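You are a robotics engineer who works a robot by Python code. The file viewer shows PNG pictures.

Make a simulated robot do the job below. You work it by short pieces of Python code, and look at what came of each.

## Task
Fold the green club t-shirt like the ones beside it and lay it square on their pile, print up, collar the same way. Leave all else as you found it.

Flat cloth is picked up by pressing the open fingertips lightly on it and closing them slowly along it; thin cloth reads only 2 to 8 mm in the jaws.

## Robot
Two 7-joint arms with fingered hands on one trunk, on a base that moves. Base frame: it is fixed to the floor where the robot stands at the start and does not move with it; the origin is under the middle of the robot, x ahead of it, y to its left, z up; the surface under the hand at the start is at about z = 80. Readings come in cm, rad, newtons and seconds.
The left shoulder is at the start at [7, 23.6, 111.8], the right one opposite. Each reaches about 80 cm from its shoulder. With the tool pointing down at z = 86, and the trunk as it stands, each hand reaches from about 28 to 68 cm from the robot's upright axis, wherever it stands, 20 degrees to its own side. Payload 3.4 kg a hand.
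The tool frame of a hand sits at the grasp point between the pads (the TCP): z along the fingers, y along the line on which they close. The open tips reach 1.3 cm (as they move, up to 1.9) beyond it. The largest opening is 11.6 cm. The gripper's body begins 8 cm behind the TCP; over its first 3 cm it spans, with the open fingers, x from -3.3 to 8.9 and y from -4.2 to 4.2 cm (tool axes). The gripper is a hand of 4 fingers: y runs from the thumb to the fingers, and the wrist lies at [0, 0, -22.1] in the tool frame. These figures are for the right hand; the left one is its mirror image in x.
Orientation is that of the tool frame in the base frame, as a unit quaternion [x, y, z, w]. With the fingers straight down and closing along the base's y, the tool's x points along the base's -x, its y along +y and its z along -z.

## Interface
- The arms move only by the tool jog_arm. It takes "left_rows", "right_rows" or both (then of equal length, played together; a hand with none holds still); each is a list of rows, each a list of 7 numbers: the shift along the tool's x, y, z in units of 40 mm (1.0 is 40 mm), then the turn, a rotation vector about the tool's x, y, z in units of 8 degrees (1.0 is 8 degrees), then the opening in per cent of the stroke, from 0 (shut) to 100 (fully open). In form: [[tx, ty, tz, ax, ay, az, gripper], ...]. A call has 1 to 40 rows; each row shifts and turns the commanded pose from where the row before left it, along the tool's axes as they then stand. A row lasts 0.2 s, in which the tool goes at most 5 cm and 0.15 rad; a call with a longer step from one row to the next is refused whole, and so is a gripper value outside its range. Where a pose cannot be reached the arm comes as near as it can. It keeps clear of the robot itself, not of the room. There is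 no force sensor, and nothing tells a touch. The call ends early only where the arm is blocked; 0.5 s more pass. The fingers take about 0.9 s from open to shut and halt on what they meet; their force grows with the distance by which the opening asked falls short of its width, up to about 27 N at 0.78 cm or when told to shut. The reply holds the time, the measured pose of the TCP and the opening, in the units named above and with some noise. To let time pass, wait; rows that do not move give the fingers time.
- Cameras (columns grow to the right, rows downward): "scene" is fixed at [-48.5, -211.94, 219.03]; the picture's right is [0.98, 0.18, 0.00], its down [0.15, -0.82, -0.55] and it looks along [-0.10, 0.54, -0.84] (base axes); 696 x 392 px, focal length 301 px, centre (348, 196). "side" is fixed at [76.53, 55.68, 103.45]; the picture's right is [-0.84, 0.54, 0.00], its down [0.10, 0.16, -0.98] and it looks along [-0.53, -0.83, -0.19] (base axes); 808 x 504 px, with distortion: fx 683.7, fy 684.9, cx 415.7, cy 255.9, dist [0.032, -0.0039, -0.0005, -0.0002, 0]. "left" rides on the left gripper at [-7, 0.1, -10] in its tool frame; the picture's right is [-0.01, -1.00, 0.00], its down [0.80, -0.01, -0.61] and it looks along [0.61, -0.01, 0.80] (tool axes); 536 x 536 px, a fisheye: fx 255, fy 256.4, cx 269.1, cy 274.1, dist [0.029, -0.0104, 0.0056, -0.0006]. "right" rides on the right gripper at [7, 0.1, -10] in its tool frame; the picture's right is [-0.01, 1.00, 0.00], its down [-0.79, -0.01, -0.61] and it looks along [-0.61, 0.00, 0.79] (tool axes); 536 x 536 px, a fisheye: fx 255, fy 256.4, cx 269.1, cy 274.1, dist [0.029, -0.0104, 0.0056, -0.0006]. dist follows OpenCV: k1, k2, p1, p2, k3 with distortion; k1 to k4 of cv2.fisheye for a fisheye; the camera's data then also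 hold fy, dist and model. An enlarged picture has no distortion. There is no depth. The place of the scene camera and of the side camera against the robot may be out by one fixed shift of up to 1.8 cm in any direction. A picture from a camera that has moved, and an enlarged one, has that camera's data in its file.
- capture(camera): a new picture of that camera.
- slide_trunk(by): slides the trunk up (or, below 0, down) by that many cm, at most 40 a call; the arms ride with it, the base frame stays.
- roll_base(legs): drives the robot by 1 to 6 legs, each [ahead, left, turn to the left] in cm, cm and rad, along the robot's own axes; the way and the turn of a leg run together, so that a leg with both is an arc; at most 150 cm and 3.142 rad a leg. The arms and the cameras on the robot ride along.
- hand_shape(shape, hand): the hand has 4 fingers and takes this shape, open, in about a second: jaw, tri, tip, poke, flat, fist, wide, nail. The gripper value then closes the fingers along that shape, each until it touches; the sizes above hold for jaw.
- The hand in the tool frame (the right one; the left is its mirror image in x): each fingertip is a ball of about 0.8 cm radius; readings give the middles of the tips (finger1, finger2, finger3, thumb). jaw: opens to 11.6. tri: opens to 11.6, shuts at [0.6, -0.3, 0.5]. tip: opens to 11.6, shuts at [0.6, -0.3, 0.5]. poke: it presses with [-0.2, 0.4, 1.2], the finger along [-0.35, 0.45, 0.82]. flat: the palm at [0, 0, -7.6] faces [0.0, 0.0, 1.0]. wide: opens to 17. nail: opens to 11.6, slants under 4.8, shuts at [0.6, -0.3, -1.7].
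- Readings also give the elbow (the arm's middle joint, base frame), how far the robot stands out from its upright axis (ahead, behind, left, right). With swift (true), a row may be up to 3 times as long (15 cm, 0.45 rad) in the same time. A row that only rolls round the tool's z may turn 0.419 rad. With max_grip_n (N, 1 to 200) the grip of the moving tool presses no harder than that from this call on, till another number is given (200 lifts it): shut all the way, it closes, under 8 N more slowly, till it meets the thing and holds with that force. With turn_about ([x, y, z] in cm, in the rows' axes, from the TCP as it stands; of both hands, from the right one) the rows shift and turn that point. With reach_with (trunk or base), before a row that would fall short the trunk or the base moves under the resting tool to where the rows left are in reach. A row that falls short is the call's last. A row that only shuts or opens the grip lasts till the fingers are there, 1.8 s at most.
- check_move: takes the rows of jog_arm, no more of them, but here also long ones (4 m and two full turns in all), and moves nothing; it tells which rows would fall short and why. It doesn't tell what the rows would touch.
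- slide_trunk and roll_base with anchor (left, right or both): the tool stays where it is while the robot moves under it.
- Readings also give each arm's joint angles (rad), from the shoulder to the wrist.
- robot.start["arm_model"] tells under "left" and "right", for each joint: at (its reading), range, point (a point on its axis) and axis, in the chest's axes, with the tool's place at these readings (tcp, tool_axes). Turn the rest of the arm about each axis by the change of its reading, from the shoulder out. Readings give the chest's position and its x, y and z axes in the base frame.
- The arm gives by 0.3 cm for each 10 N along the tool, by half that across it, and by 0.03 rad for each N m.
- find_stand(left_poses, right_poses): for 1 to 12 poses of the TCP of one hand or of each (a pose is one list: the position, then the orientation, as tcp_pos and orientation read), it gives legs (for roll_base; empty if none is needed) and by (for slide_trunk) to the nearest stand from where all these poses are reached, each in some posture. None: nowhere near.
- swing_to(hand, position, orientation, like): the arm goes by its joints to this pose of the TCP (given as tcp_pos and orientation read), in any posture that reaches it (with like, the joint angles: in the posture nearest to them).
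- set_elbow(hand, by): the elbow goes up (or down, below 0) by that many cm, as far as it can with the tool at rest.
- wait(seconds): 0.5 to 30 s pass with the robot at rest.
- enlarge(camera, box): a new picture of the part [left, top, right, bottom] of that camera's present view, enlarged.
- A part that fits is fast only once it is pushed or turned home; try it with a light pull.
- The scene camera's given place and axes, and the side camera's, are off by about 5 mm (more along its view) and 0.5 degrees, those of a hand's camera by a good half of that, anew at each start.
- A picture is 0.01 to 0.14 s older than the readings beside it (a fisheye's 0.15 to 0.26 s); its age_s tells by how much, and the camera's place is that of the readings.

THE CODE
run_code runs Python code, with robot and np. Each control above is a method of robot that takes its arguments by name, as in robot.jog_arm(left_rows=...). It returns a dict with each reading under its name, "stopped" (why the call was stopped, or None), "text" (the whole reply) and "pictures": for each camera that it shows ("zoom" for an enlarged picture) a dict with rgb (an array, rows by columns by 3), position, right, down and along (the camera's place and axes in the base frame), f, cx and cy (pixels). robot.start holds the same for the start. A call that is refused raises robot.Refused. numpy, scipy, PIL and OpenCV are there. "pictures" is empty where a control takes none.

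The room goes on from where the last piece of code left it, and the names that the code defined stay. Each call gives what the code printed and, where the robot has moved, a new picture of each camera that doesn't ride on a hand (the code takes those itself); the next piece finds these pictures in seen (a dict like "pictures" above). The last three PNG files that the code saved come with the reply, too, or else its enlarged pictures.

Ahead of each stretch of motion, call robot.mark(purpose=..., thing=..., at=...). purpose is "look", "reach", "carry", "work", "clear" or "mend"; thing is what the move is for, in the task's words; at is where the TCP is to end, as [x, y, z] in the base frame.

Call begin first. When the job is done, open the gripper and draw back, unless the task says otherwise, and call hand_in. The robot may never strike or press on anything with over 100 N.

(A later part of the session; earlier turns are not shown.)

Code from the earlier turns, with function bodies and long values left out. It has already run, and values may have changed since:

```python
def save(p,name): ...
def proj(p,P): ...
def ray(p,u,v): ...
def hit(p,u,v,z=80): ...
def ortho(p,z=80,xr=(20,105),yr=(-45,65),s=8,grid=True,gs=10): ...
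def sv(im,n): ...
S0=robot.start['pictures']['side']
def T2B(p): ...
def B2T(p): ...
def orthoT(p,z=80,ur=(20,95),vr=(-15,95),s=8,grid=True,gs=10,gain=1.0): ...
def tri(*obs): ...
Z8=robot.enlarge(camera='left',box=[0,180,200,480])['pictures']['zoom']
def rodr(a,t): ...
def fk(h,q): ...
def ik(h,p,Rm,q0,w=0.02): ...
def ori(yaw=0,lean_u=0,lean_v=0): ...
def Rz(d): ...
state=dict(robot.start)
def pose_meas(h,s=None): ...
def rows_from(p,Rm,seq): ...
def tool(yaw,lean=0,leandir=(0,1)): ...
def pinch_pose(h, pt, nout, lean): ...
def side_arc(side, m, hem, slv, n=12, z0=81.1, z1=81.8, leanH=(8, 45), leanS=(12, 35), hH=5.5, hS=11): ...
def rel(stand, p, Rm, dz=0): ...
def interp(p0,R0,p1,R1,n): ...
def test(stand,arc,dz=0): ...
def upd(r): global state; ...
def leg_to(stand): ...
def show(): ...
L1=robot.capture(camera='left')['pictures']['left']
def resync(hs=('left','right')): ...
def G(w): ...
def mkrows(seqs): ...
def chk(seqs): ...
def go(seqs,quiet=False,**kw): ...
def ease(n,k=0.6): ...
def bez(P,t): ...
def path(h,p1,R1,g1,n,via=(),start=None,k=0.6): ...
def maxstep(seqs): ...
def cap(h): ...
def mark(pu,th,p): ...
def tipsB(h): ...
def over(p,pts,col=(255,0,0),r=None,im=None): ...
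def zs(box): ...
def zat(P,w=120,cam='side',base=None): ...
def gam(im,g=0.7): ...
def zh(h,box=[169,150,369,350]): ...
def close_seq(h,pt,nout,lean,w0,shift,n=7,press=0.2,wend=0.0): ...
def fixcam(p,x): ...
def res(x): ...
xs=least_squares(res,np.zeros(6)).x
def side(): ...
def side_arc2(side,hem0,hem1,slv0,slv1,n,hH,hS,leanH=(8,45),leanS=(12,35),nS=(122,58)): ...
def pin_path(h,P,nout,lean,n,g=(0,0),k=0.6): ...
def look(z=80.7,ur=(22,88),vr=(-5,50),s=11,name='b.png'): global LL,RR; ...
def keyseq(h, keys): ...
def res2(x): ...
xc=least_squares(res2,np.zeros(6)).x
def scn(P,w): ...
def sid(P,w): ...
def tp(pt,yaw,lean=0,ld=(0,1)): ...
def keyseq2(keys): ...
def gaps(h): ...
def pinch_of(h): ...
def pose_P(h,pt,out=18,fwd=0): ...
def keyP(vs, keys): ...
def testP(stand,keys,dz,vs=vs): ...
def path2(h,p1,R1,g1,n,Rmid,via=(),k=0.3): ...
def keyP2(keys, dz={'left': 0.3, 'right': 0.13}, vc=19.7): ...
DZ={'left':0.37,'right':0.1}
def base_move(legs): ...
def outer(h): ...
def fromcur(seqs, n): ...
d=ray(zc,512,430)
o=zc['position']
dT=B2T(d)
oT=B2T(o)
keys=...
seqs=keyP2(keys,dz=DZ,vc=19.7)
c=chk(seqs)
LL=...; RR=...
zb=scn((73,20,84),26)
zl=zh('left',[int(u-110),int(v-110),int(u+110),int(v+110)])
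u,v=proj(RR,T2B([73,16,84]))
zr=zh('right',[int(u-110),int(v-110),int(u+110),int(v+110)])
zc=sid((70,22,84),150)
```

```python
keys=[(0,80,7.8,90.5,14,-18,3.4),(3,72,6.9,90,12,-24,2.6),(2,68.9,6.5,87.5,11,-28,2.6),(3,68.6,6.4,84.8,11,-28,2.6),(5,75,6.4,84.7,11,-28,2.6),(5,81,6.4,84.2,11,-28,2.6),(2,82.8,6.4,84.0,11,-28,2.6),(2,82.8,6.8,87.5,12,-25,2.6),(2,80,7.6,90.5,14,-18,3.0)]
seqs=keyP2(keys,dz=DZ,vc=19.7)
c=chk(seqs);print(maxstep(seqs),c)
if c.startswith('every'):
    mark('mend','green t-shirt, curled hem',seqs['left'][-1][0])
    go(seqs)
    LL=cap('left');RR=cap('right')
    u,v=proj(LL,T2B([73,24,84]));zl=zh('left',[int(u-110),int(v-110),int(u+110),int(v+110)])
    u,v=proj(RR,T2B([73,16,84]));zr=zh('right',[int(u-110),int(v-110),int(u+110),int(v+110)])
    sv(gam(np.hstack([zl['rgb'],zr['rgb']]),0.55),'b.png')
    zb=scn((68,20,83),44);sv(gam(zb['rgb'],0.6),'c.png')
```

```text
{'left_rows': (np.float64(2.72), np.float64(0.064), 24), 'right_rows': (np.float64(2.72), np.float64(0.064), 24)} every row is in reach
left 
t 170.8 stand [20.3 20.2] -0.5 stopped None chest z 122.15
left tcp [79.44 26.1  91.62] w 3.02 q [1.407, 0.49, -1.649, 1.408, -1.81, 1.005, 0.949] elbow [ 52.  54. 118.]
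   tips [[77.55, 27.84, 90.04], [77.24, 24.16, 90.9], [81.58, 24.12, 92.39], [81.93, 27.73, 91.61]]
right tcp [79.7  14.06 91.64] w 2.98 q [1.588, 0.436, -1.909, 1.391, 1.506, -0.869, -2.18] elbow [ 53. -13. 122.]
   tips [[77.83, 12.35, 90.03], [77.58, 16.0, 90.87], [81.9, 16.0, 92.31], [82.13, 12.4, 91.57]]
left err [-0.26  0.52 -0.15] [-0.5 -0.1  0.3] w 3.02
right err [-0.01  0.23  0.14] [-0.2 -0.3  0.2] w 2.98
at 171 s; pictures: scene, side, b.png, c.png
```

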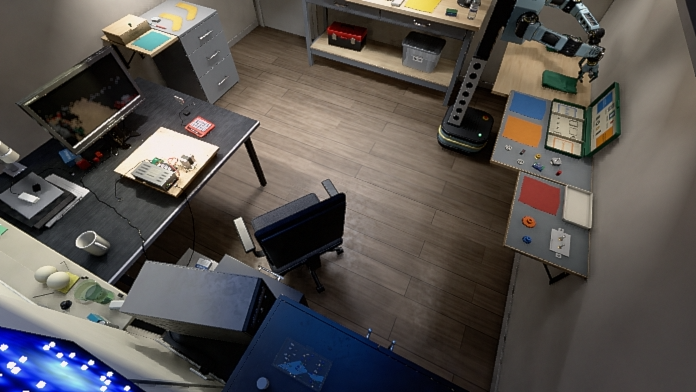

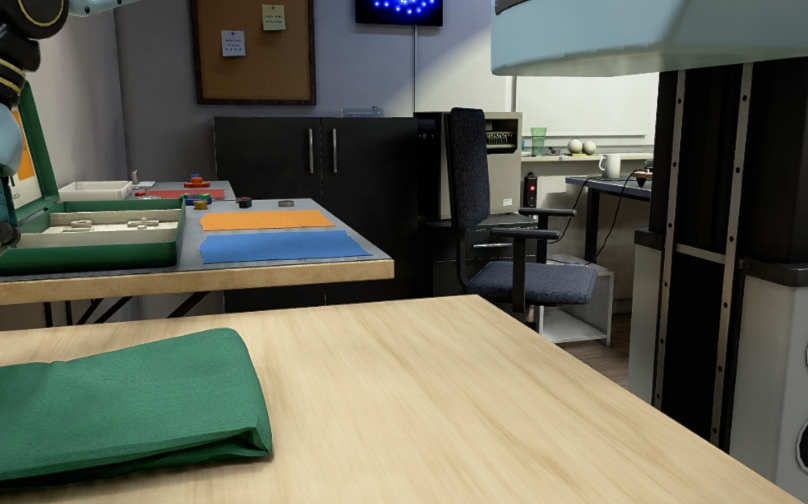

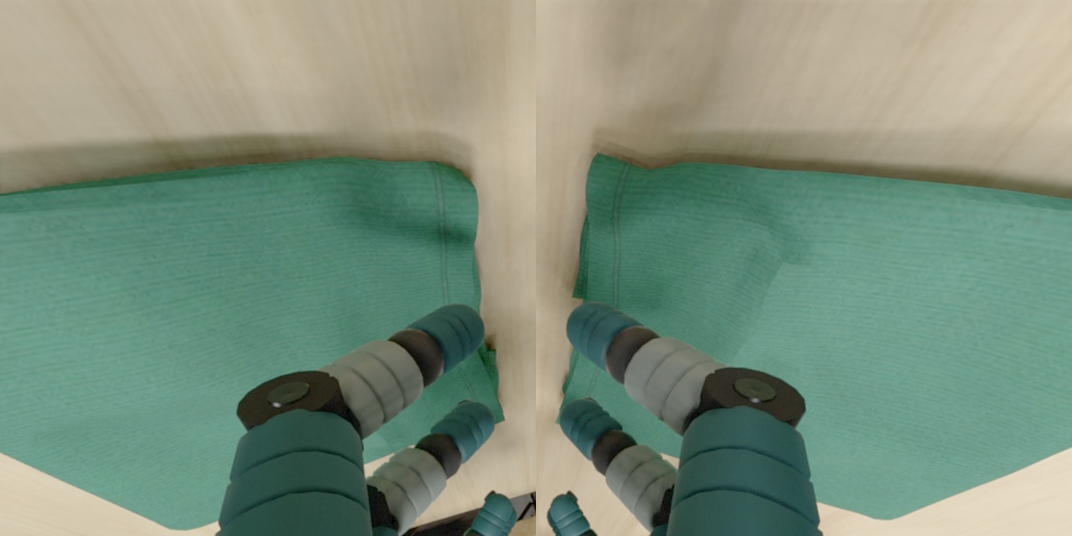

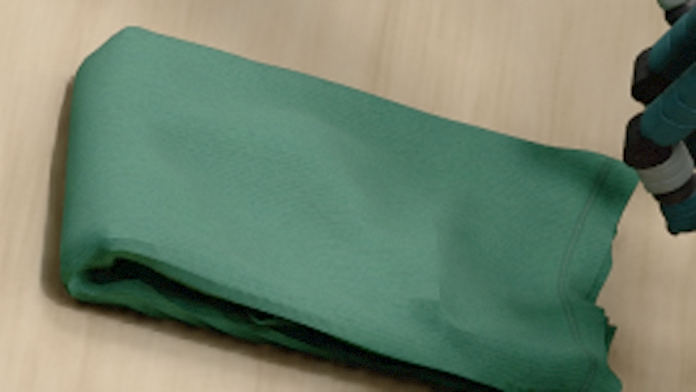

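```python
zb=scn((66,45,82),90)
sv(gam(np.hstack([orthoT(zb,z=83,ur=(46,86),vr=(3,37),s=16,gs=5),orthoT(zb,z=85.5,ur=(46,86),vr=(54,88),s=16,gs=5)])),'a.png')
ZBn=fixcam(robot.enlarge(camera='scene',box=[400,0,560,120])['pictures']['zoom'],xc);sv(gam(ZBn['rgb']),'b.png')
sv(gam(np.hstack([Z8['rgb'],L1['rgb']])),'c.png')
```

```text
at 171 s; pictures: a.png, b.png, c.png
```

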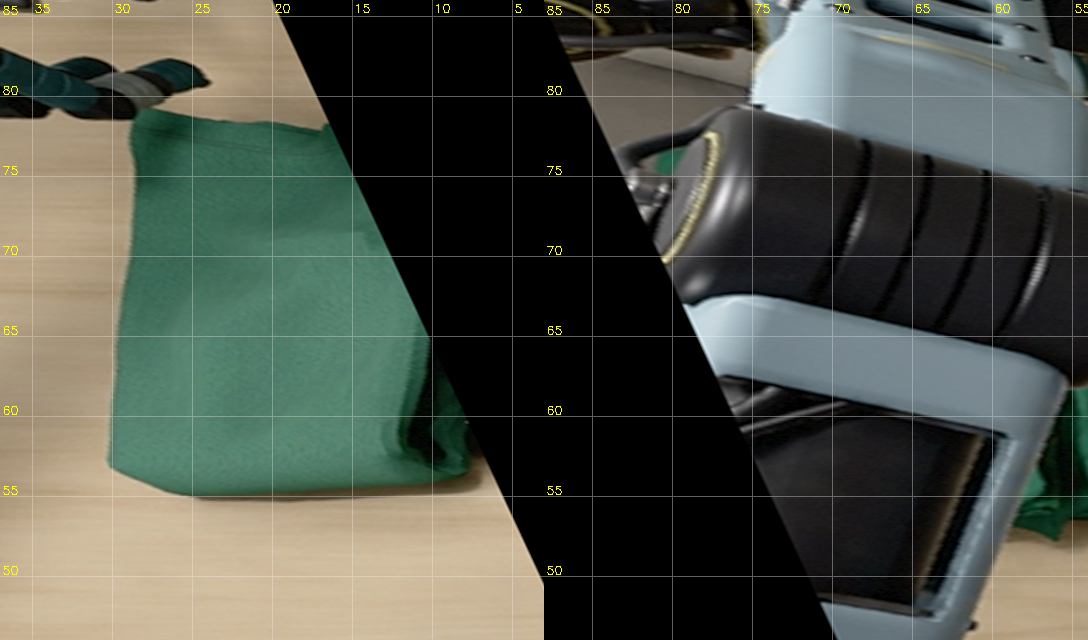

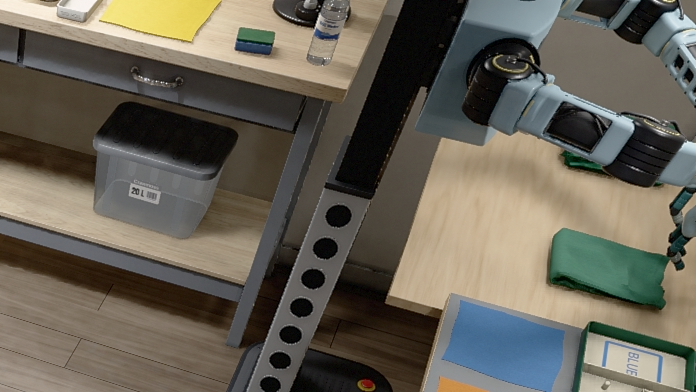

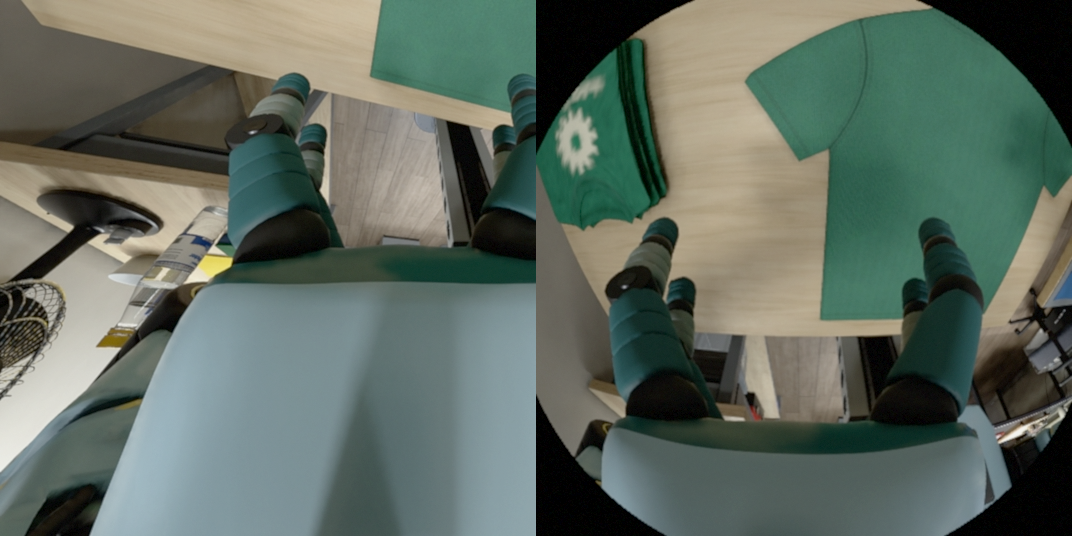

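```python
print('leg foot',B2T(hit(ZBn,236,348,0)).round(1))
print('bottle base',tri((ZBn,319,58),(Z8,217,215)))
print('fan base',tri((ZBn,312,8),(Z8,100,212)))
for z in (80,85,90): print(z,'top corner',B2T(hit(ZBn,347,91,z)).round(1),'edge',B2T(hit(ZBn,388,0,z)).round(1))
def testP2(stand,keys,dz,vc):
    seqs=keyP2(keys,vc=vc);rr={}
    for h in seqs:
        p,Rm=pose_meas(h)
        seq=[rel(stand,a,b,dz) for a,b,g in seqs[h]]
        pre=interp(p,Rm,seq[0][0],seq[0][1],4)
        rr[h+'_rows']=rows_from(p,Rm,[(a,b,30) for a,b in pre+seq])
    return robot.check_move(**rr)['text'].split('fingertips')[0][:600]
keys=[(0,54,7,112,13,0,0),(1,54,7,112,13,0,0),(2,55,7,106,13,0,0),(3,66,7,101,13,5,0),(3,74,7,89,13,12,0),(3,82,6.4,89,11,-28,2.6),(2,70,8,97,13,-10,2.6)]
for st,dz in [((22,48,0),0),((22,52,0),0),((22,44,15),0),((22,48,15),0),((22,42,25),0),((22,48,15),5),((22,56,0),3)]:
    print(st,dz,testP2(st,keys,dz,70.8),'\n')
```

```text
leg foot [-6.3 64.9  0. ]
bottle base (array([-9.6, 68.6, 89.4]), [0.21, 0.21])
fan base (array([-17.6,  96.6,  88.5]), [0.26, 0.26])
80 top corner [-0.5 75.4 80. ] edge [ -0.3 132.1  80. ]
85 top corner [-0.1 64.9 85. ] edge [1.000e-01 1.195e+02 8.500e+01]
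90 top corner [ 0.4 54.4 90. ] edge [  0.5 107.   90. ]
(22, 48, 0) 0 right hand would fall short: row 12, 13, 14, 15, 16 (row 12: joint 2 at its end (1 is at the shoulder); short by 2.3 cm and 0.017 rad; the last pose is in reach with the trunk moved by 10.0 cm; with reach_with the robot looks for a place from which the rows are in reach)
left  

(22, 52, 0) 0 right hand would fall short: row 13, 14 (row 13: the arm would meet the robot's body; short by 2.6 cm and 0.017 rad; the last pose is in reach with the trunk moved by 5.0 cm; with reach_with the robot looks for a place from which the rows are in reach)
left  

(22, 44, 15) 0 right hand would fall short: row 13 (row 13: the arm is stretched; short by 0.4 cm and 0.0 rad; the last pose is in reach with the trunk moved by 5.0 cm; with reach_with the robot looks for a place from which the rows are in reach)
left  

(22, 48, 15) 0 every row is in reach
left  

(22, 42, 25) 0 left hand would fall short: row 12, 13, 14, 15 (row 12: the arm is stretched; short by 1.1 cm and 0.017 rad; another posture of the arm reaches the last pose; with reach_with the robot looks for a place from which the rows are in reach)
left  

(22, 48, 15) 5 left hand would fall short: row 13 (row 13: the arm is stretched; short by 0.6 cm and 0.0 rad; another posture of the arm reaches the last pose; with reach_with the robot looks for a place from which the rows are in reach)
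left  

(22, 56, 0) 3 right hand would fall short: row 13 (row 13: the arm is stretched; short by 0.5 cm and 0.0 rad; another posture of the arm reaches the last pose; with reach_with the robot looks for a place from which the rows are in reach)
left
at 171 s; pictures: scene, side
```

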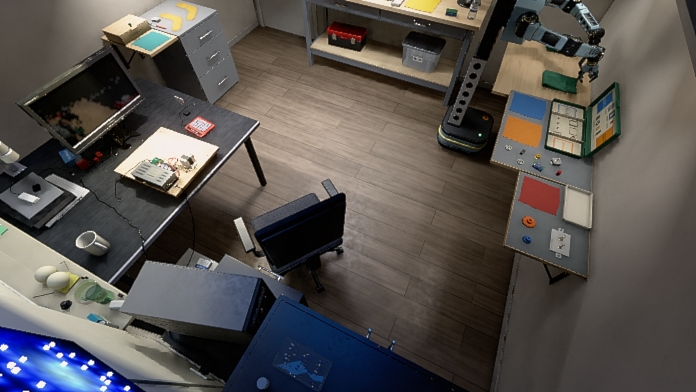

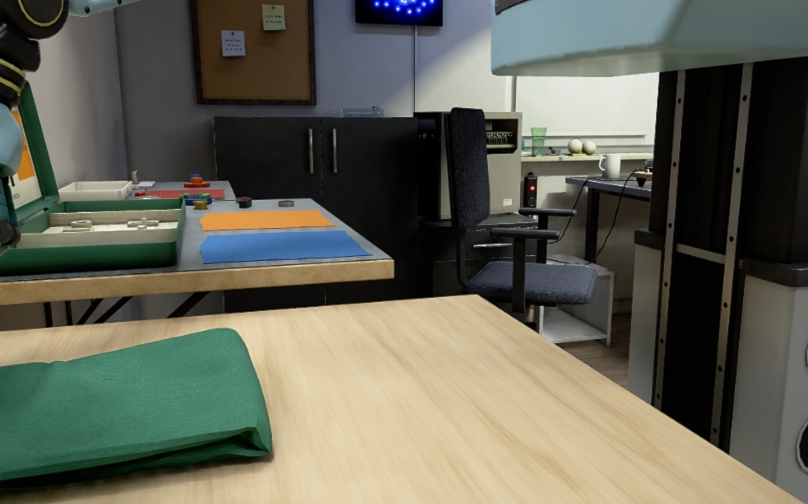

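```python
Sx=fixcam(S0,xs)
def ray2(px,st):
    o=B2T(Sx['position']);d=B2T(ray(Sx,*px));A=Rz(st[2]).T
    return (A@(o-np.array([st[0],st[1],0])))[:2],(A@d)[:2]
def isect(rs):
    A=np.zeros((2,2));b=np.zeros(2)
    for o,d in rs:
        d=d/np.linalg.norm(d);M=np.eye(2)-np.outer(d,d);A+=M;b+=M@o
    return np.linalg.solve(A,b).round(1)
print('front right',isect([ray2((645,300),(0,0,15.1)),ray2((700,300),(10.9,20.3,-0.2)),ray2((635,300),(20.3,20.2,-0.5))]))
print('front left',isect([ray2((750,300),(0,0,15.1)),ray2((750,300),(20.3,20.2,-0.5))]))
for st,dz in [((25,46,15),0),((25,45,18),0),((26,46,15),2),((24,46,17),0),((25,47,12),0)]:
    print(st,dz,testP2(st,keys,dz,70.8),'\n')
```

```text
front right [ -6.5 -11.6]
front left [-7.7  4.1]
(25, 46, 15) 0 every row is in reach
left  

(25, 45, 18) 0 every row is in reach
left  

(26, 46, 15) 2 every row is in reach
left  

(24, 46, 17) 0 every row is in reach
left  

(25, 47, 12) 0 every row is in reach
left
at 171 s; pictures: scene, side
```

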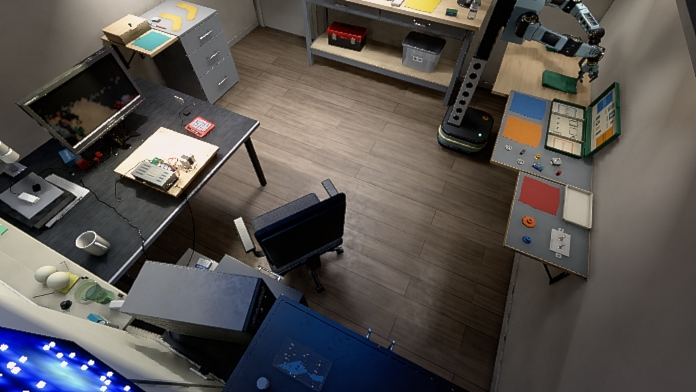

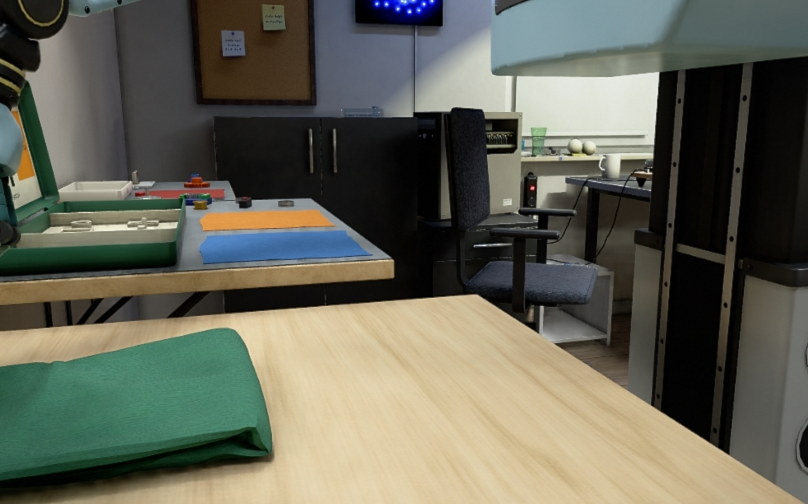

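```python
keys=[(0,80,7.6,90.5,14,-18,3.0),(3,71,7.3,91,13,-15,3.8),(4,58.5,6.8,89.5,12,-11,4.4),(2,55.8,6.6,87.3,11,-10,4.4)]
seqs=keyP2(keys,dz=DZ,vc=19.6)
c=chk(seqs);print(maxstep(seqs),c)
if c.startswith('every'):
    mark('reach','folded green t-shirt, its fold',seqs['left'][-1][0])
    go(seqs)
    LL=cap('left');RR=cap('right')
    sv(gam(np.hstack([orthoT(p,z=82,ur=(44,86),vr=(3,37),s=16,gs=5) for p in (LL,RR)])),'b.png')
    zc=sid((56,22,83),240);sv(gam(zc['rgb'],0.6),'a.png')
    zb=scn((66,20,83),50);sv(gam(zb['rgb'],0.6),'c.png')
```

```text
{'left_rows': (np.float64(3.13), np.float64(0.018), 9), 'right_rows': (np.float64(3.13), np.float64(0.018), 9)} every row is in reach
left 
t 173.7 stand [20.3 20.2] -0.5 stopped None chest z 122.15
left tcp [55.5  25.04 88.23] w 4.34 q [1.363, 0.688, -1.826, 2.231, -2.142, 1.185, 1.651] elbow [ 49.  59. 117.]
   tips [[52.73, 26.79, 86.88], [52.65, 23.06, 87.65], [58.57, 23.07, 88.69], [58.55, 26.7, 88.04]]
right tcp [55.3  14.88 88.28] w 4.36 q [1.63, 0.607, -2.077, 2.229, 1.08, -1.007, -1.4] elbow [ 51. -17. 122.]
   tips [[52.52, 13.13, 86.91], [52.39, 16.83, 87.58], [58.3, 16.85, 88.65], [58.36, 13.28, 88.03]]
left err [-0.15  0.61 -0.28] [-0.3 -0.2  0.3] w 4.34
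right err [-0.35  0.11  0.04] [-0.2 -0.2  0.2] w 4.36
at 174 s; pictures: scene, side, b.png, a.png, c.png
```

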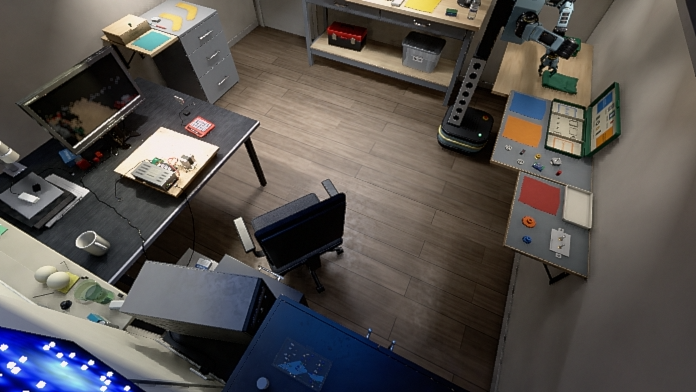

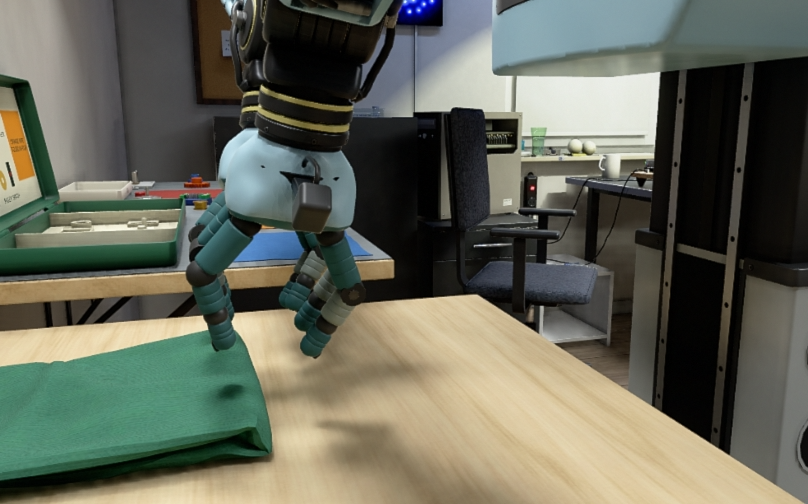

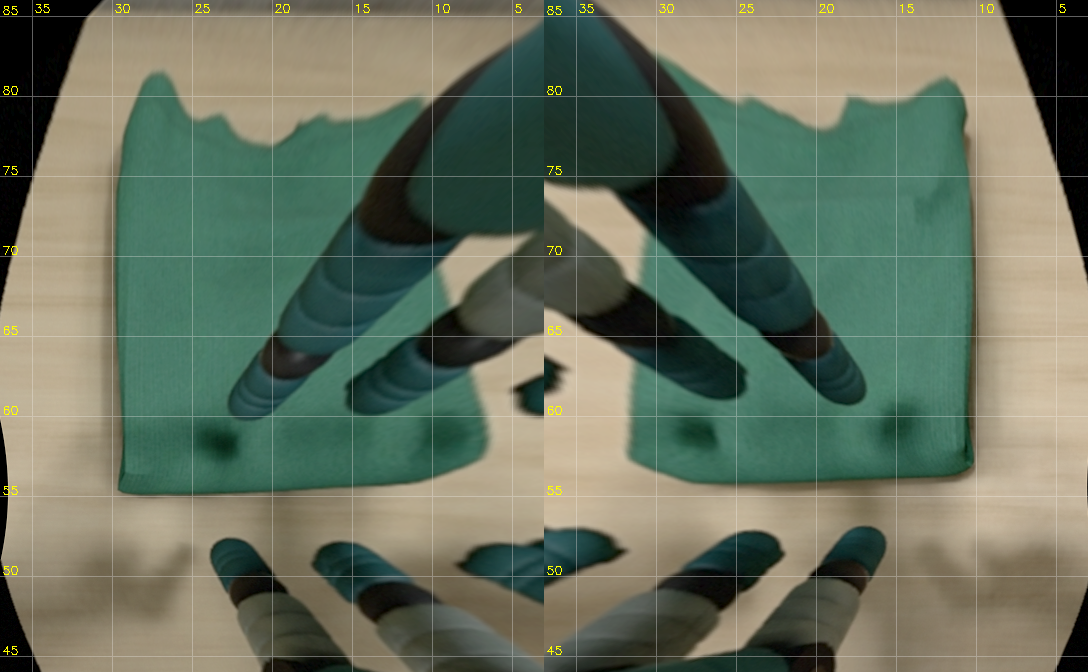

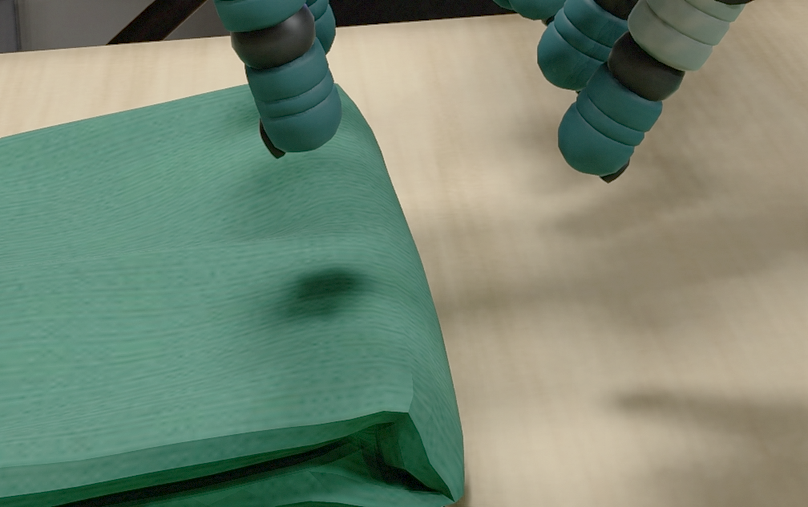

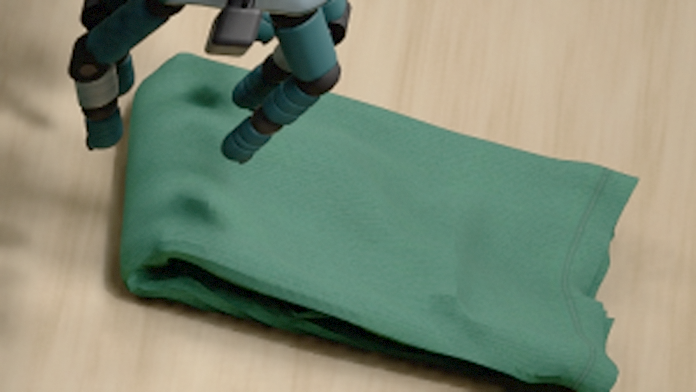

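```python
DZ={'left':0.28,'right':-0.02}
keys=[(0,55.8,6.6,87.35,11,-10,4.4),(3,56.5,6.6,83.2,11,-10,4.4),(3,56.6,6.6,81.42,11,-10,4.4),(1,56.6,6.6,81.42,11,-10,4.4)]
seqs=keyP2(keys,dz=DZ,vc=19.6)
mark('reach','folded green t-shirt, its fold',seqs['left'][-1][0])
go(seqs)
print(state['left_fingertips'],state['right_fingertips'])
a1=gam(sid((57,24,82),200)['rgb'],0.6)
sv(a1,'a.png')
sv(gam(np.hstack([zh('left',[139,120,399,380])['rgb'],zh('right',[139,120,399,380])['rgb']])),'b.png')
```

```text
t 175.4 stand [20.3 20.2] -0.5 stopped None chest z 122.16
left tcp [56.1  24.79 82.37] w 4.36 q [1.244, 0.639, -1.881, 2.082, -2.262, 1.089, 1.628] elbow [ 49.  58. 114.]
   tips [[53.32, 26.54, 81.02], [53.25, 22.81, 81.79], [59.17, 22.81, 82.82], [59.15, 26.45, 82.18]]
right tcp [56.25 14.76 82.28] w 4.42 q [1.496, 0.553, -2.133, 2.084, 0.951, -0.927, -1.396] elbow [ 51. -16. 119.]
   tips [[53.46, 13.01, 80.91], [53.34, 16.71, 81.58], [59.24, 16.73, 82.65], [59.3, 13.16, 82.03]]
left err [-0.35  0.36 -0.17] [-0.3 -0.1  0.3] w 4.36
right err [-0.21 -0.01  0.04] [-0.2 -0.2  0.2] w 4.42
[[-1.9, 2.96, 0.48], [1.91, 2.92, 0.45], [1.94, -3.09, 0.48], [-1.75, -2.98, 0.39]] [[1.87, 2.99, 0.51], [-1.89, 2.98, 0.54], [-1.89, -3.02, 0.53], [1.73, -2.96, 0.47]]
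at 176 s; pictures: scene, side, a.png, b.png
```

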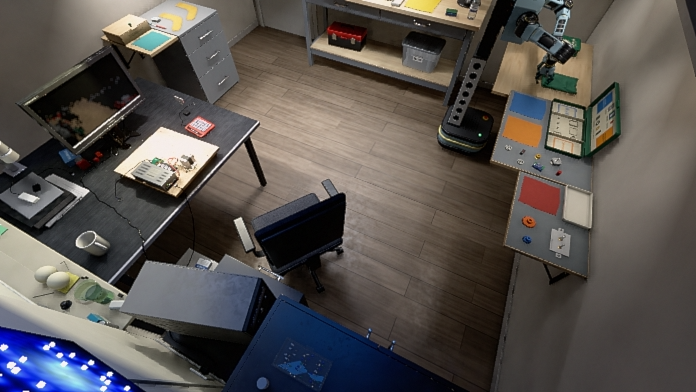

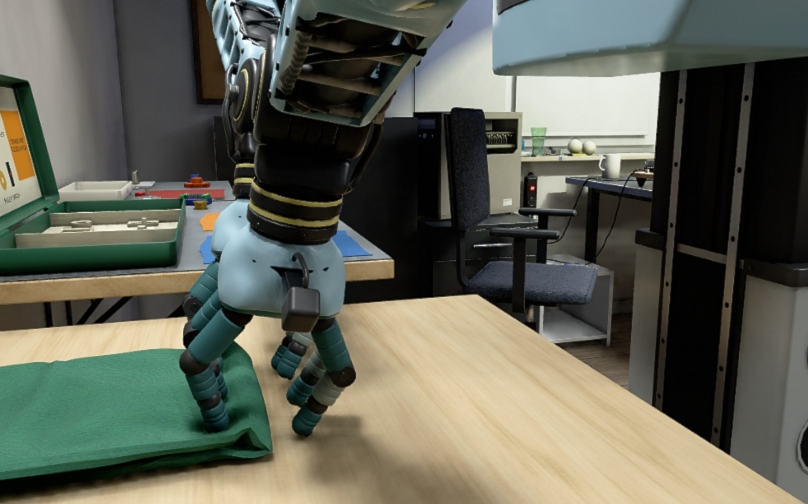

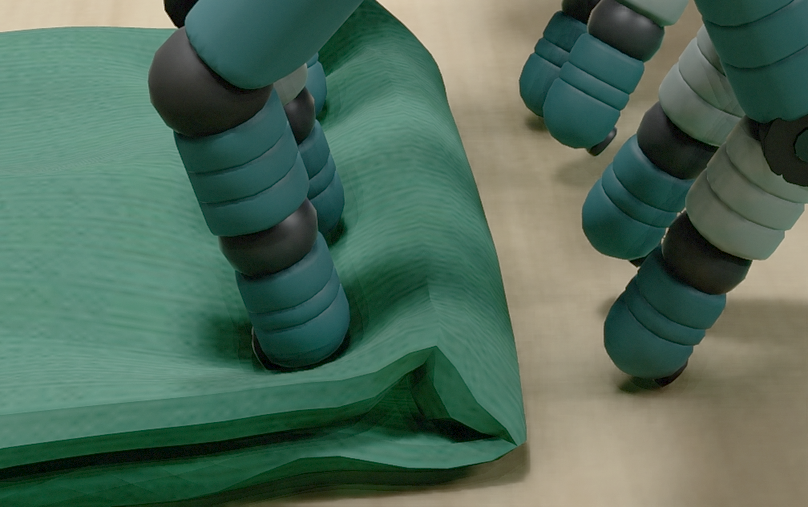

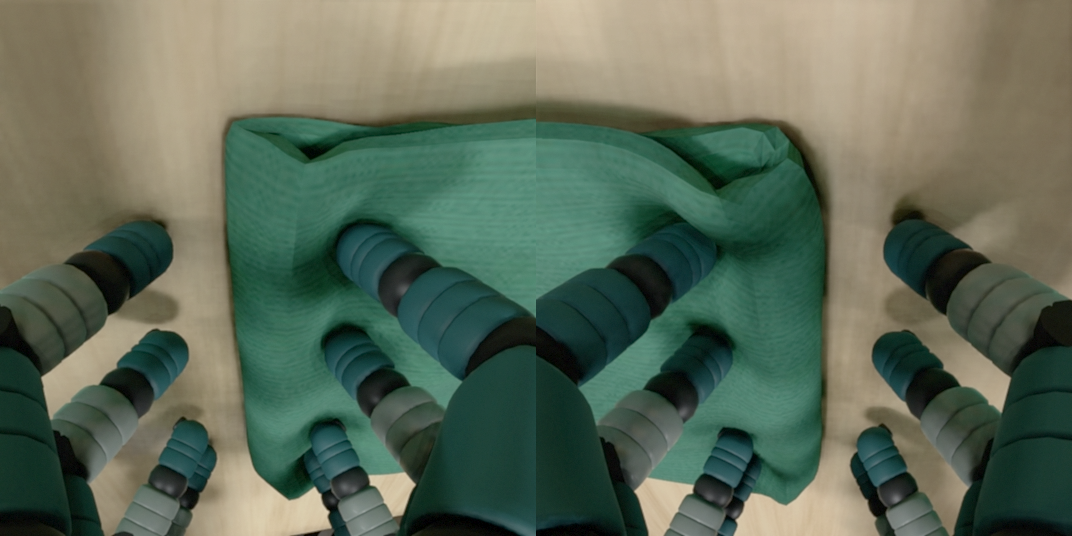

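```python
keys=[(0,56.6,6.6,81.42,11,-10,4.4),(1,56.6,6.6,81.33,11,-10,4.4),(3,57.35,6.6,81.33,11,-12.5,2.9),(2,57.9,6.6,81.33,11,-16,1.8),(2,58.35,6.6,81.33,11,-21,0.8),(2,58.45,6.6,81.33,11,-22,0),(2,58.45,6.6,81.33,11,-22,0)]
seqs=keyP2(keys,dz=DZ,vc=19.6)
c=chk(seqs);print(maxstep(seqs),c)
if c.startswith('every'):
    mark('reach','folded green t-shirt, its fold',seqs['left'][-1][0])
    go(seqs,max_grip_n=14)
    print([gaps(h) for h in('left','right')])
    sv(gam(sid((57,24,82),200)['rgb'],0.6),'a.png')
    sv(gam(np.hstack([zh('left',[139,120,399,380])['rgb'],zh('right',[139,120,399,380])['rgb']])),'b.png')
```

```text
{'left_rows': (np.float64(0.25), np.float64(0.044), 12), 'right_rows': (np.float64(0.25), np.float64(0.044), 12)} every row is in reach
left 
t 178.6 stand [20.3 20.2] -0.5 stopped None chest z 122.01
left tcp [57.79 24.8  82.23] w 0.88 q [1.22, 0.634, -1.936, 2.129, -2.576, 1.126, 1.773] elbow [ 49.  58. 113.]
   tips [[57.21, 26.66, 81.28], [56.98, 22.85, 81.97], [58.74, 22.83, 82.5], [58.97, 26.49, 81.98]]
right tcp [57.96 15.02 82.1 ] w 1.28 q [1.44, 0.546, -2.155, 2.124, 0.604, -1.018, -1.216] elbow [ 51. -16. 117.]
   tips [[57.49, 13.18, 81.31], [57.2, 16.93, 81.95], [58.76, 16.95, 82.59], [59.23, 13.35, 81.95]]
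left err [-0.34  0.37 -0.17] [-0.1 -0.1  0.2] w 0.88
right err [-0.17  0.25 -0.  ] [-0.4 -0.4  0.1] w 1.28
[(np.float64(1.84), np.float64(1.9)), (np.float64(1.69), np.float64(1.86))]
at 181 s; pictures: scene, side, a.png, b.png
```

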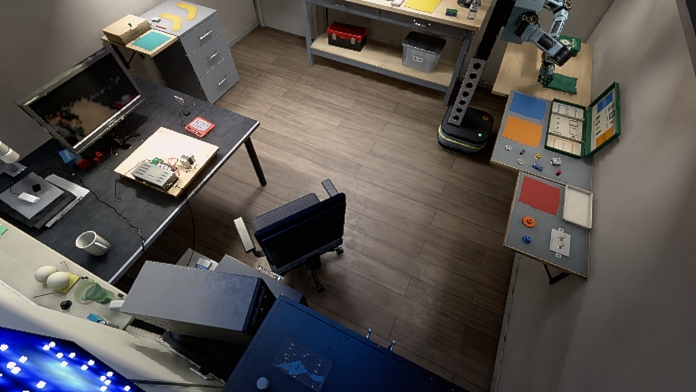

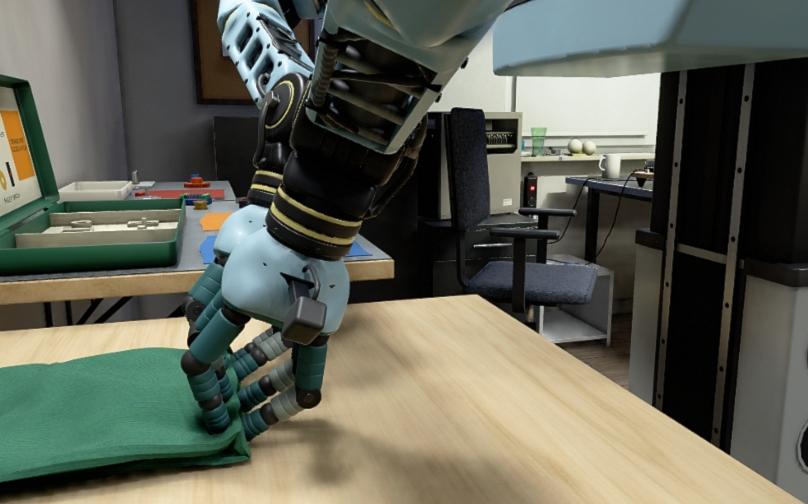

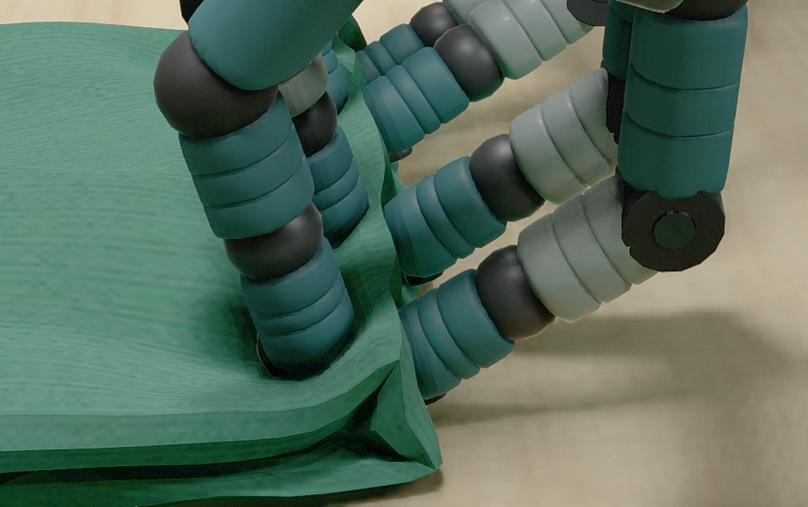

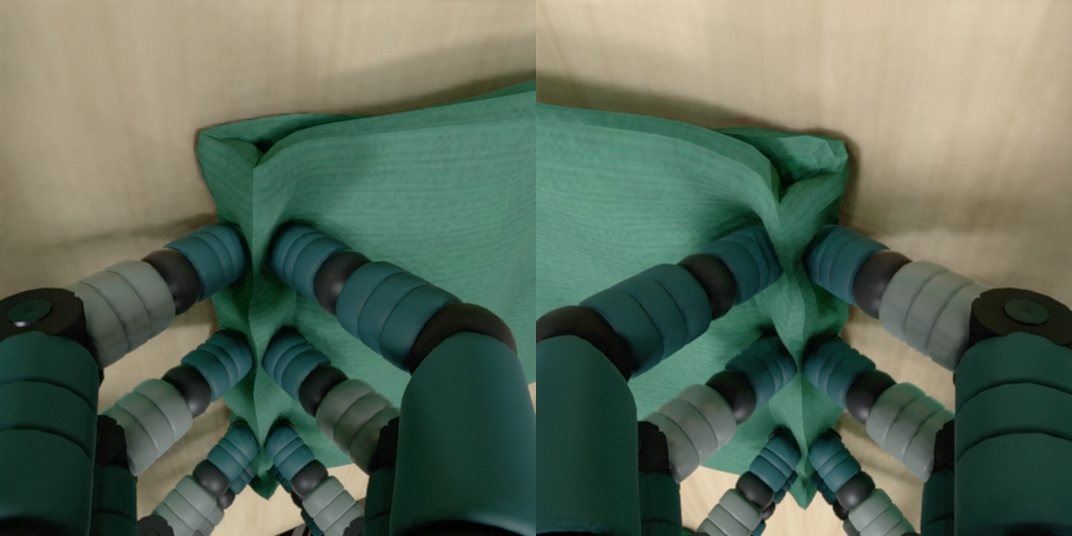

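```python
keys=[(0,58.45,6.6,81.33,11,-22,0),(1,58.5,6.6,82,11,-22,0),(2,59.2,6.6,85,11,-18,0),(3,60.5,6.6,92,11,-10,0)]
seqs=keyP2(keys,dz=DZ,vc=19.6)
c=chk(seqs);print(maxstep(seqs),c)
if c.startswith('every'):
    mark('carry','folded green t-shirt',seqs['left'][-1][0])
    go(seqs)
    print([gaps(h) for h in('left','right')])
    sv(gam(sid((62,24,86),330)['rgb'],0.6),'a.png')
    sv(gam(scn((65,20,85),56)['rgb'],0.6),'c.png')
```

```text
{'left_rows': (np.float64(2.39), np.float64(0.047), 6), 'right_rows': (np.float64(2.39), np.float64(0.047), 6)} every row is in reach
left 
t 183.2 stand [20.3 20.2] -0.5 stopped None chest z 122.07
left tcp [60.02 24.67 92.89] w 0.74 q [1.464, 0.675, -1.724, 2.128, -1.925, 1.22, 1.508] elbow [ 50.  58. 119.]
   tips [[59.3, 26.4, 91.97], [59.11, 22.72, 92.64], [61.01, 22.7, 92.97], [61.13, 26.36, 92.35]]
right tcp [60.26 15.06 92.86] w 0.84 q [1.733, 0.62, -1.984, 2.122, 1.33, -1.033, -1.6] elbow [ 51. -17. 125.]
   tips [[59.51, 13.24, 92.04], [59.38, 16.92, 92.78], [61.1, 16.9, 93.09], [61.35, 13.31, 92.34]]
left err [-0.34  0.24 -0.23] [-0.3 -0.1  0.6] w 0.74
right err [-0.09  0.29  0.04] [-0.4 -0.2 -0. ] w 0.84
[(np.float64(1.93), np.float64(1.87)), (np.float64(1.75), np.float64(1.86))]
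at 183 s; pictures: scene, side, a.png, c.png
```

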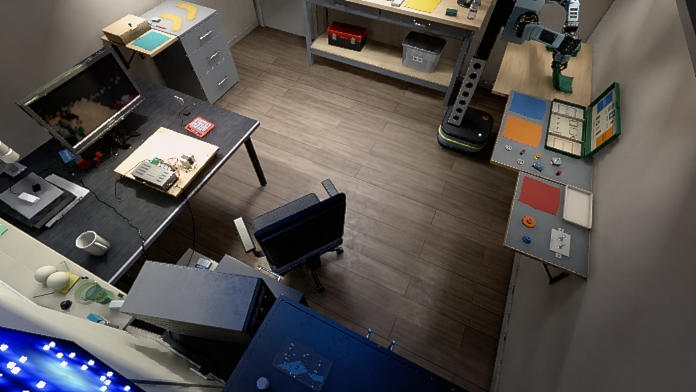

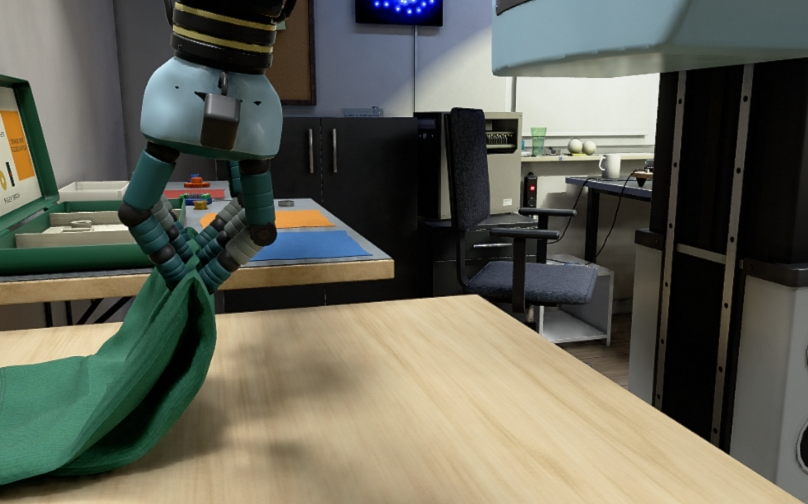

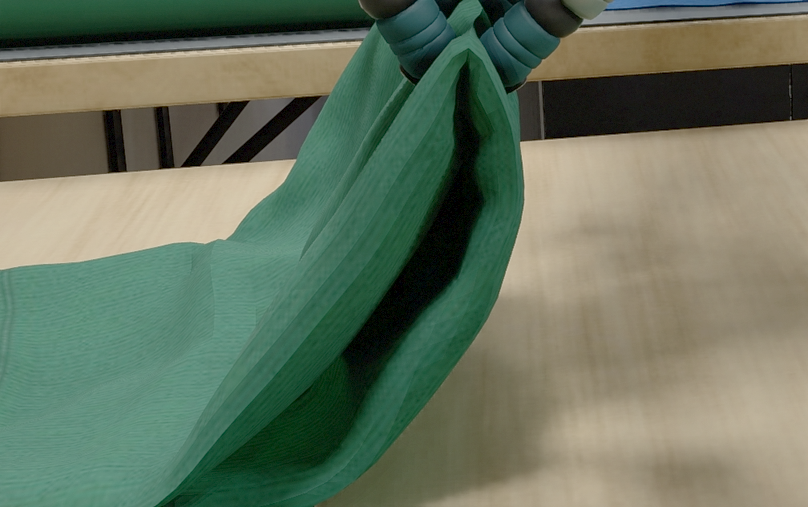

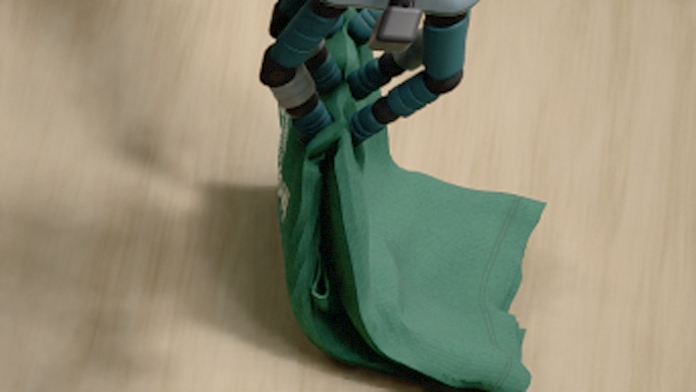

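```python
keys=[(0,60.5,6.6,92,11,-10,0),(3,61.5,6.6,99,11,-5,0),(3,61,6.6,106,11,-2,0),(4,59,6.6,112.5,11,0,0),(1,58.8,6.6,113,11,0,0)]
seqs=keyP2(keys,dz=DZ,vc=19.6)
c=chk(seqs);print(maxstep(seqs),c)
if c.startswith('every'):
    mark('carry','folded green t-shirt',seqs['left'][-1][0])
    go(seqs)
    print([gaps(h) for h in('left','right')])
    zc=sid((59,22,98),440);sv(gam(zc['rgb'],0.6),'a.png')
    sv(gam(scn((60,20,100),70)['rgb'],0.6),'c.png')
```

```text
{'left_rows': (np.float64(2.36), np.float64(0.029), 11), 'right_rows': (np.float64(2.36), np.float64(0.029), 11)} every row is in reach
left 
t 186.2 stand [20.3 20.2] -0.5 stopped None chest z 122.2
left tcp [ 58.53  25.03 113.98] w 0.62 q [1.794, 0.639, -1.372, 1.974, -1.236, 1.602, 1.407] elbow [ 50.  58. 128.]
   tips [[57.66, 26.76, 113.19], [57.59, 23.09, 113.9], [59.52, 23.06, 113.89], [59.54, 26.72, 113.24]]
right tcp [ 58.59  15.   113.85] w 0.68 q [2.042, 0.646, -1.632, 1.972, 2.037, -1.449, -1.819] elbow [ 48. -18. 133.]
   tips [[57.67, 13.21, 113.08], [57.74, 16.93, 113.77], [59.5, 16.95, 113.85], [59.58, 13.17, 113.09]]
left err [-0.27  0.6  -0.15] [-0.4  0.1  0.5] w 0.62
right err [-0.21  0.23  0.02] [-0.4 -0.5 -0.1] w 0.68
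[(np.float64(1.93), np.float64(1.87)), (np.float64(1.76), np.float64(1.91))]
at 187 s; pictures: scene, side, a.png, c.png
```

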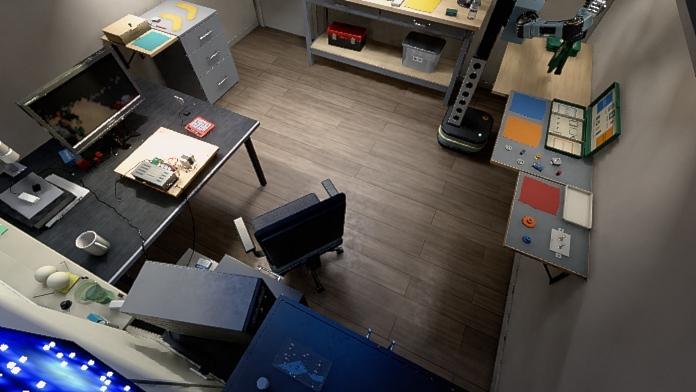

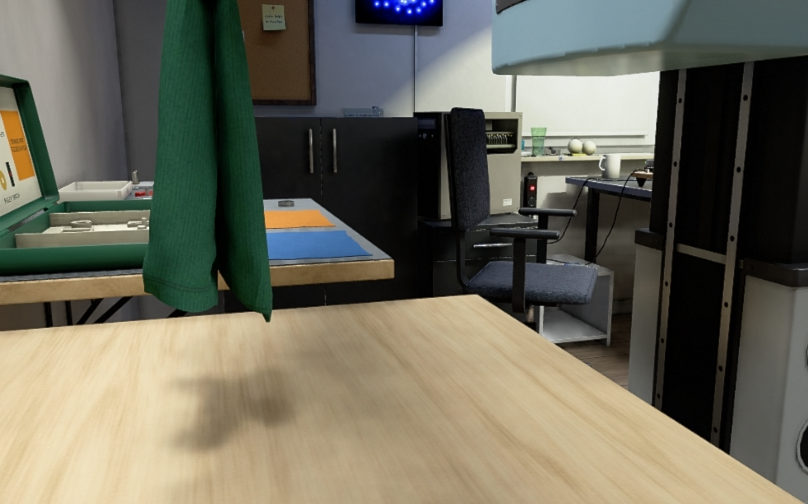

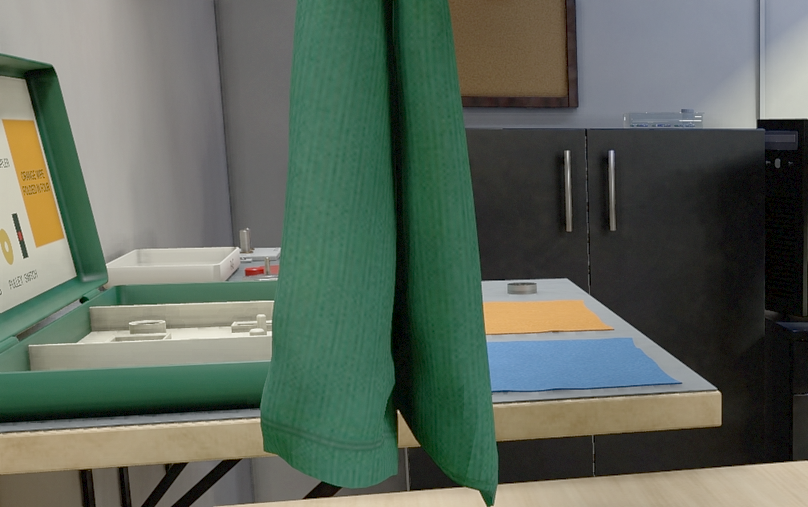

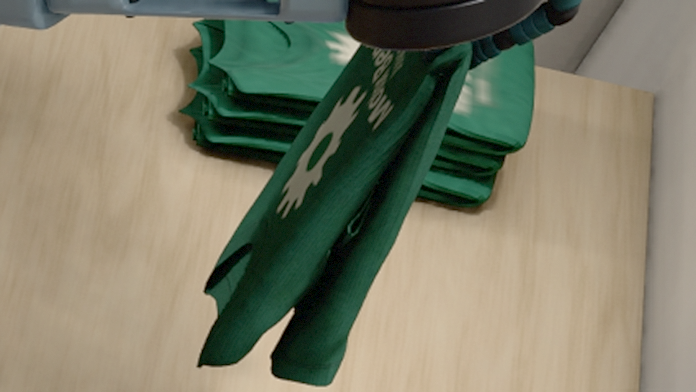

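```python
def hitv(p,u,v,vv):
    d=B2T(ray(p,u,v));o=B2T(p['position']);return (o+d*(vv-o[1])/d[1]).round(1)
print('hem bottom',hitv(Sx,185,312,29),'hem outer',hitv(Sx,145,290,25),'collar tip',hitv(Sx,268,321,25.7),'shoulder',hitv(Sx,240,300,28.5))
lg=leg_to((25.5,44.5,16));print(lg)
keysL=[(0,54,6.6,112,11,0,0),(2,55,6.6,106,11,0,0),(3,66,6.6,101,11,8,0),(3,75,6.6,89,11,20,0),(3,82,6.4,89,11,-28,2.6),(2,70,8,97,13,-10,2.6)]
print(testP2((25.5,44.5,16),[keysL[0],(1,*keysL[0][1:])]+keysL[1:],0,70.6))
```

```text
hem bottom [60.3 29.  90.7] hem outer [62.9 25.  91.4] collar tip [55.1 25.7 88.7] shoulder [57.  28.5 91.1]
[8.44637593683442, 23.428518475416702, 0.287707963267949]
left hand would fall short: row 13 (row 13: the arm is stretched; short by 1.1 cm and 0.017 rad; another posture of the arm reaches the last pose; with reach_with the robot looks for a place from which the rows are in reach)
right hand would fall short: row 13 (row 13: the arm is stretched; short by 1.2 cm and 0.017 rad; the last pose is in reach with the trunk moved by 10.0 cm; with reach_with the robot looks for a place from which the rows are in reach)
left
at 187 s; pictures: scene, side
```

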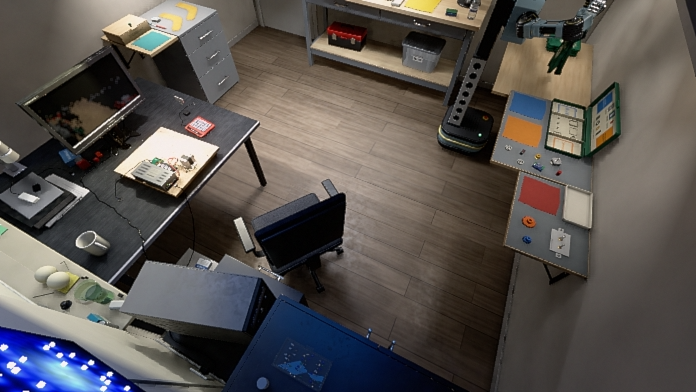

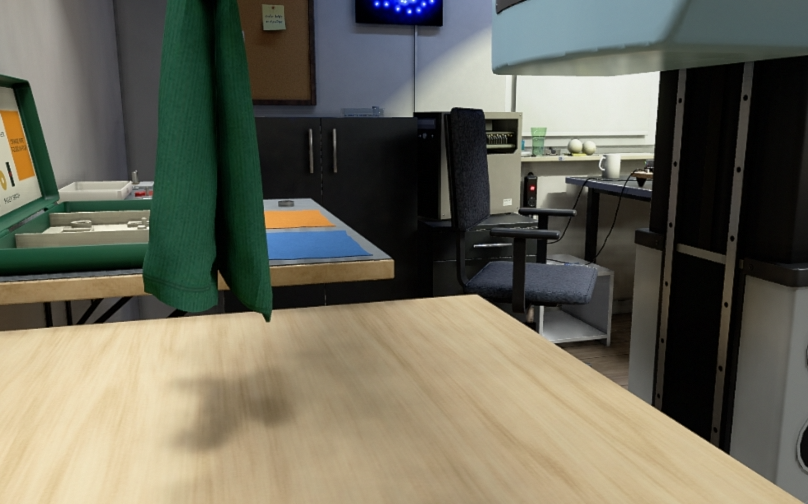

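```python
mark('carry','folded green t-shirt',(62,54,113))
base_move([lg])
print([gaps(h) for h in('left','right')])
print(outer('left'),outer('right'))
LL=cap('left');RR=cap('right')
sv(gam(np.hstack([orthoT(p,z=85.5,ur=(44,88),vr=(50,92),s=15,gs=5) for p in (LL,RR)])),'b.png')
sv(gam(np.hstack([LL['rgb'],RR['rgb']])),'a.png')
```

```text
left err before [-0.27  0.6  -0.15] after [-0.18  0.34 -0.29]
right err before [-0.21  0.23  0.02] after [-0.22  0.18 -0.01]
t 189.2 stand [25.2 44.7] 16.0 stopped None chest z 122.1
left tcp [ 60.79  60.   113.84] w 0.62 q [1.794, 0.639, -1.372, 1.974, -1.236, 1.602, 1.407] elbow [ 44.  89. 128.]
   tips [[59.47, 61.41, 113.05], [60.43, 57.87, 113.77], [62.29, 58.38, 113.75], [61.28, 61.9, 113.1]]
right tcp [ 63.49  50.57 113.82] w 0.68 q [2.039, 0.644, -1.63, 1.965, 2.042, -1.45, -1.822] elbow [ 63.  16. 132.]
   tips [[63.09, 48.6, 113.06], [62.13, 52.19, 113.74], [63.81, 52.69, 113.81], [64.94, 49.09, 113.05]]
[(np.float64(1.93), np.float64(1.87)), (np.float64(1.76), np.float64(1.91))]
[ 60.47319499  61.3532608  113.28      ] [ 64.20980097  48.69317487 112.98      ]
at 191 s; pictures: scene, side, b.png, a.png
```

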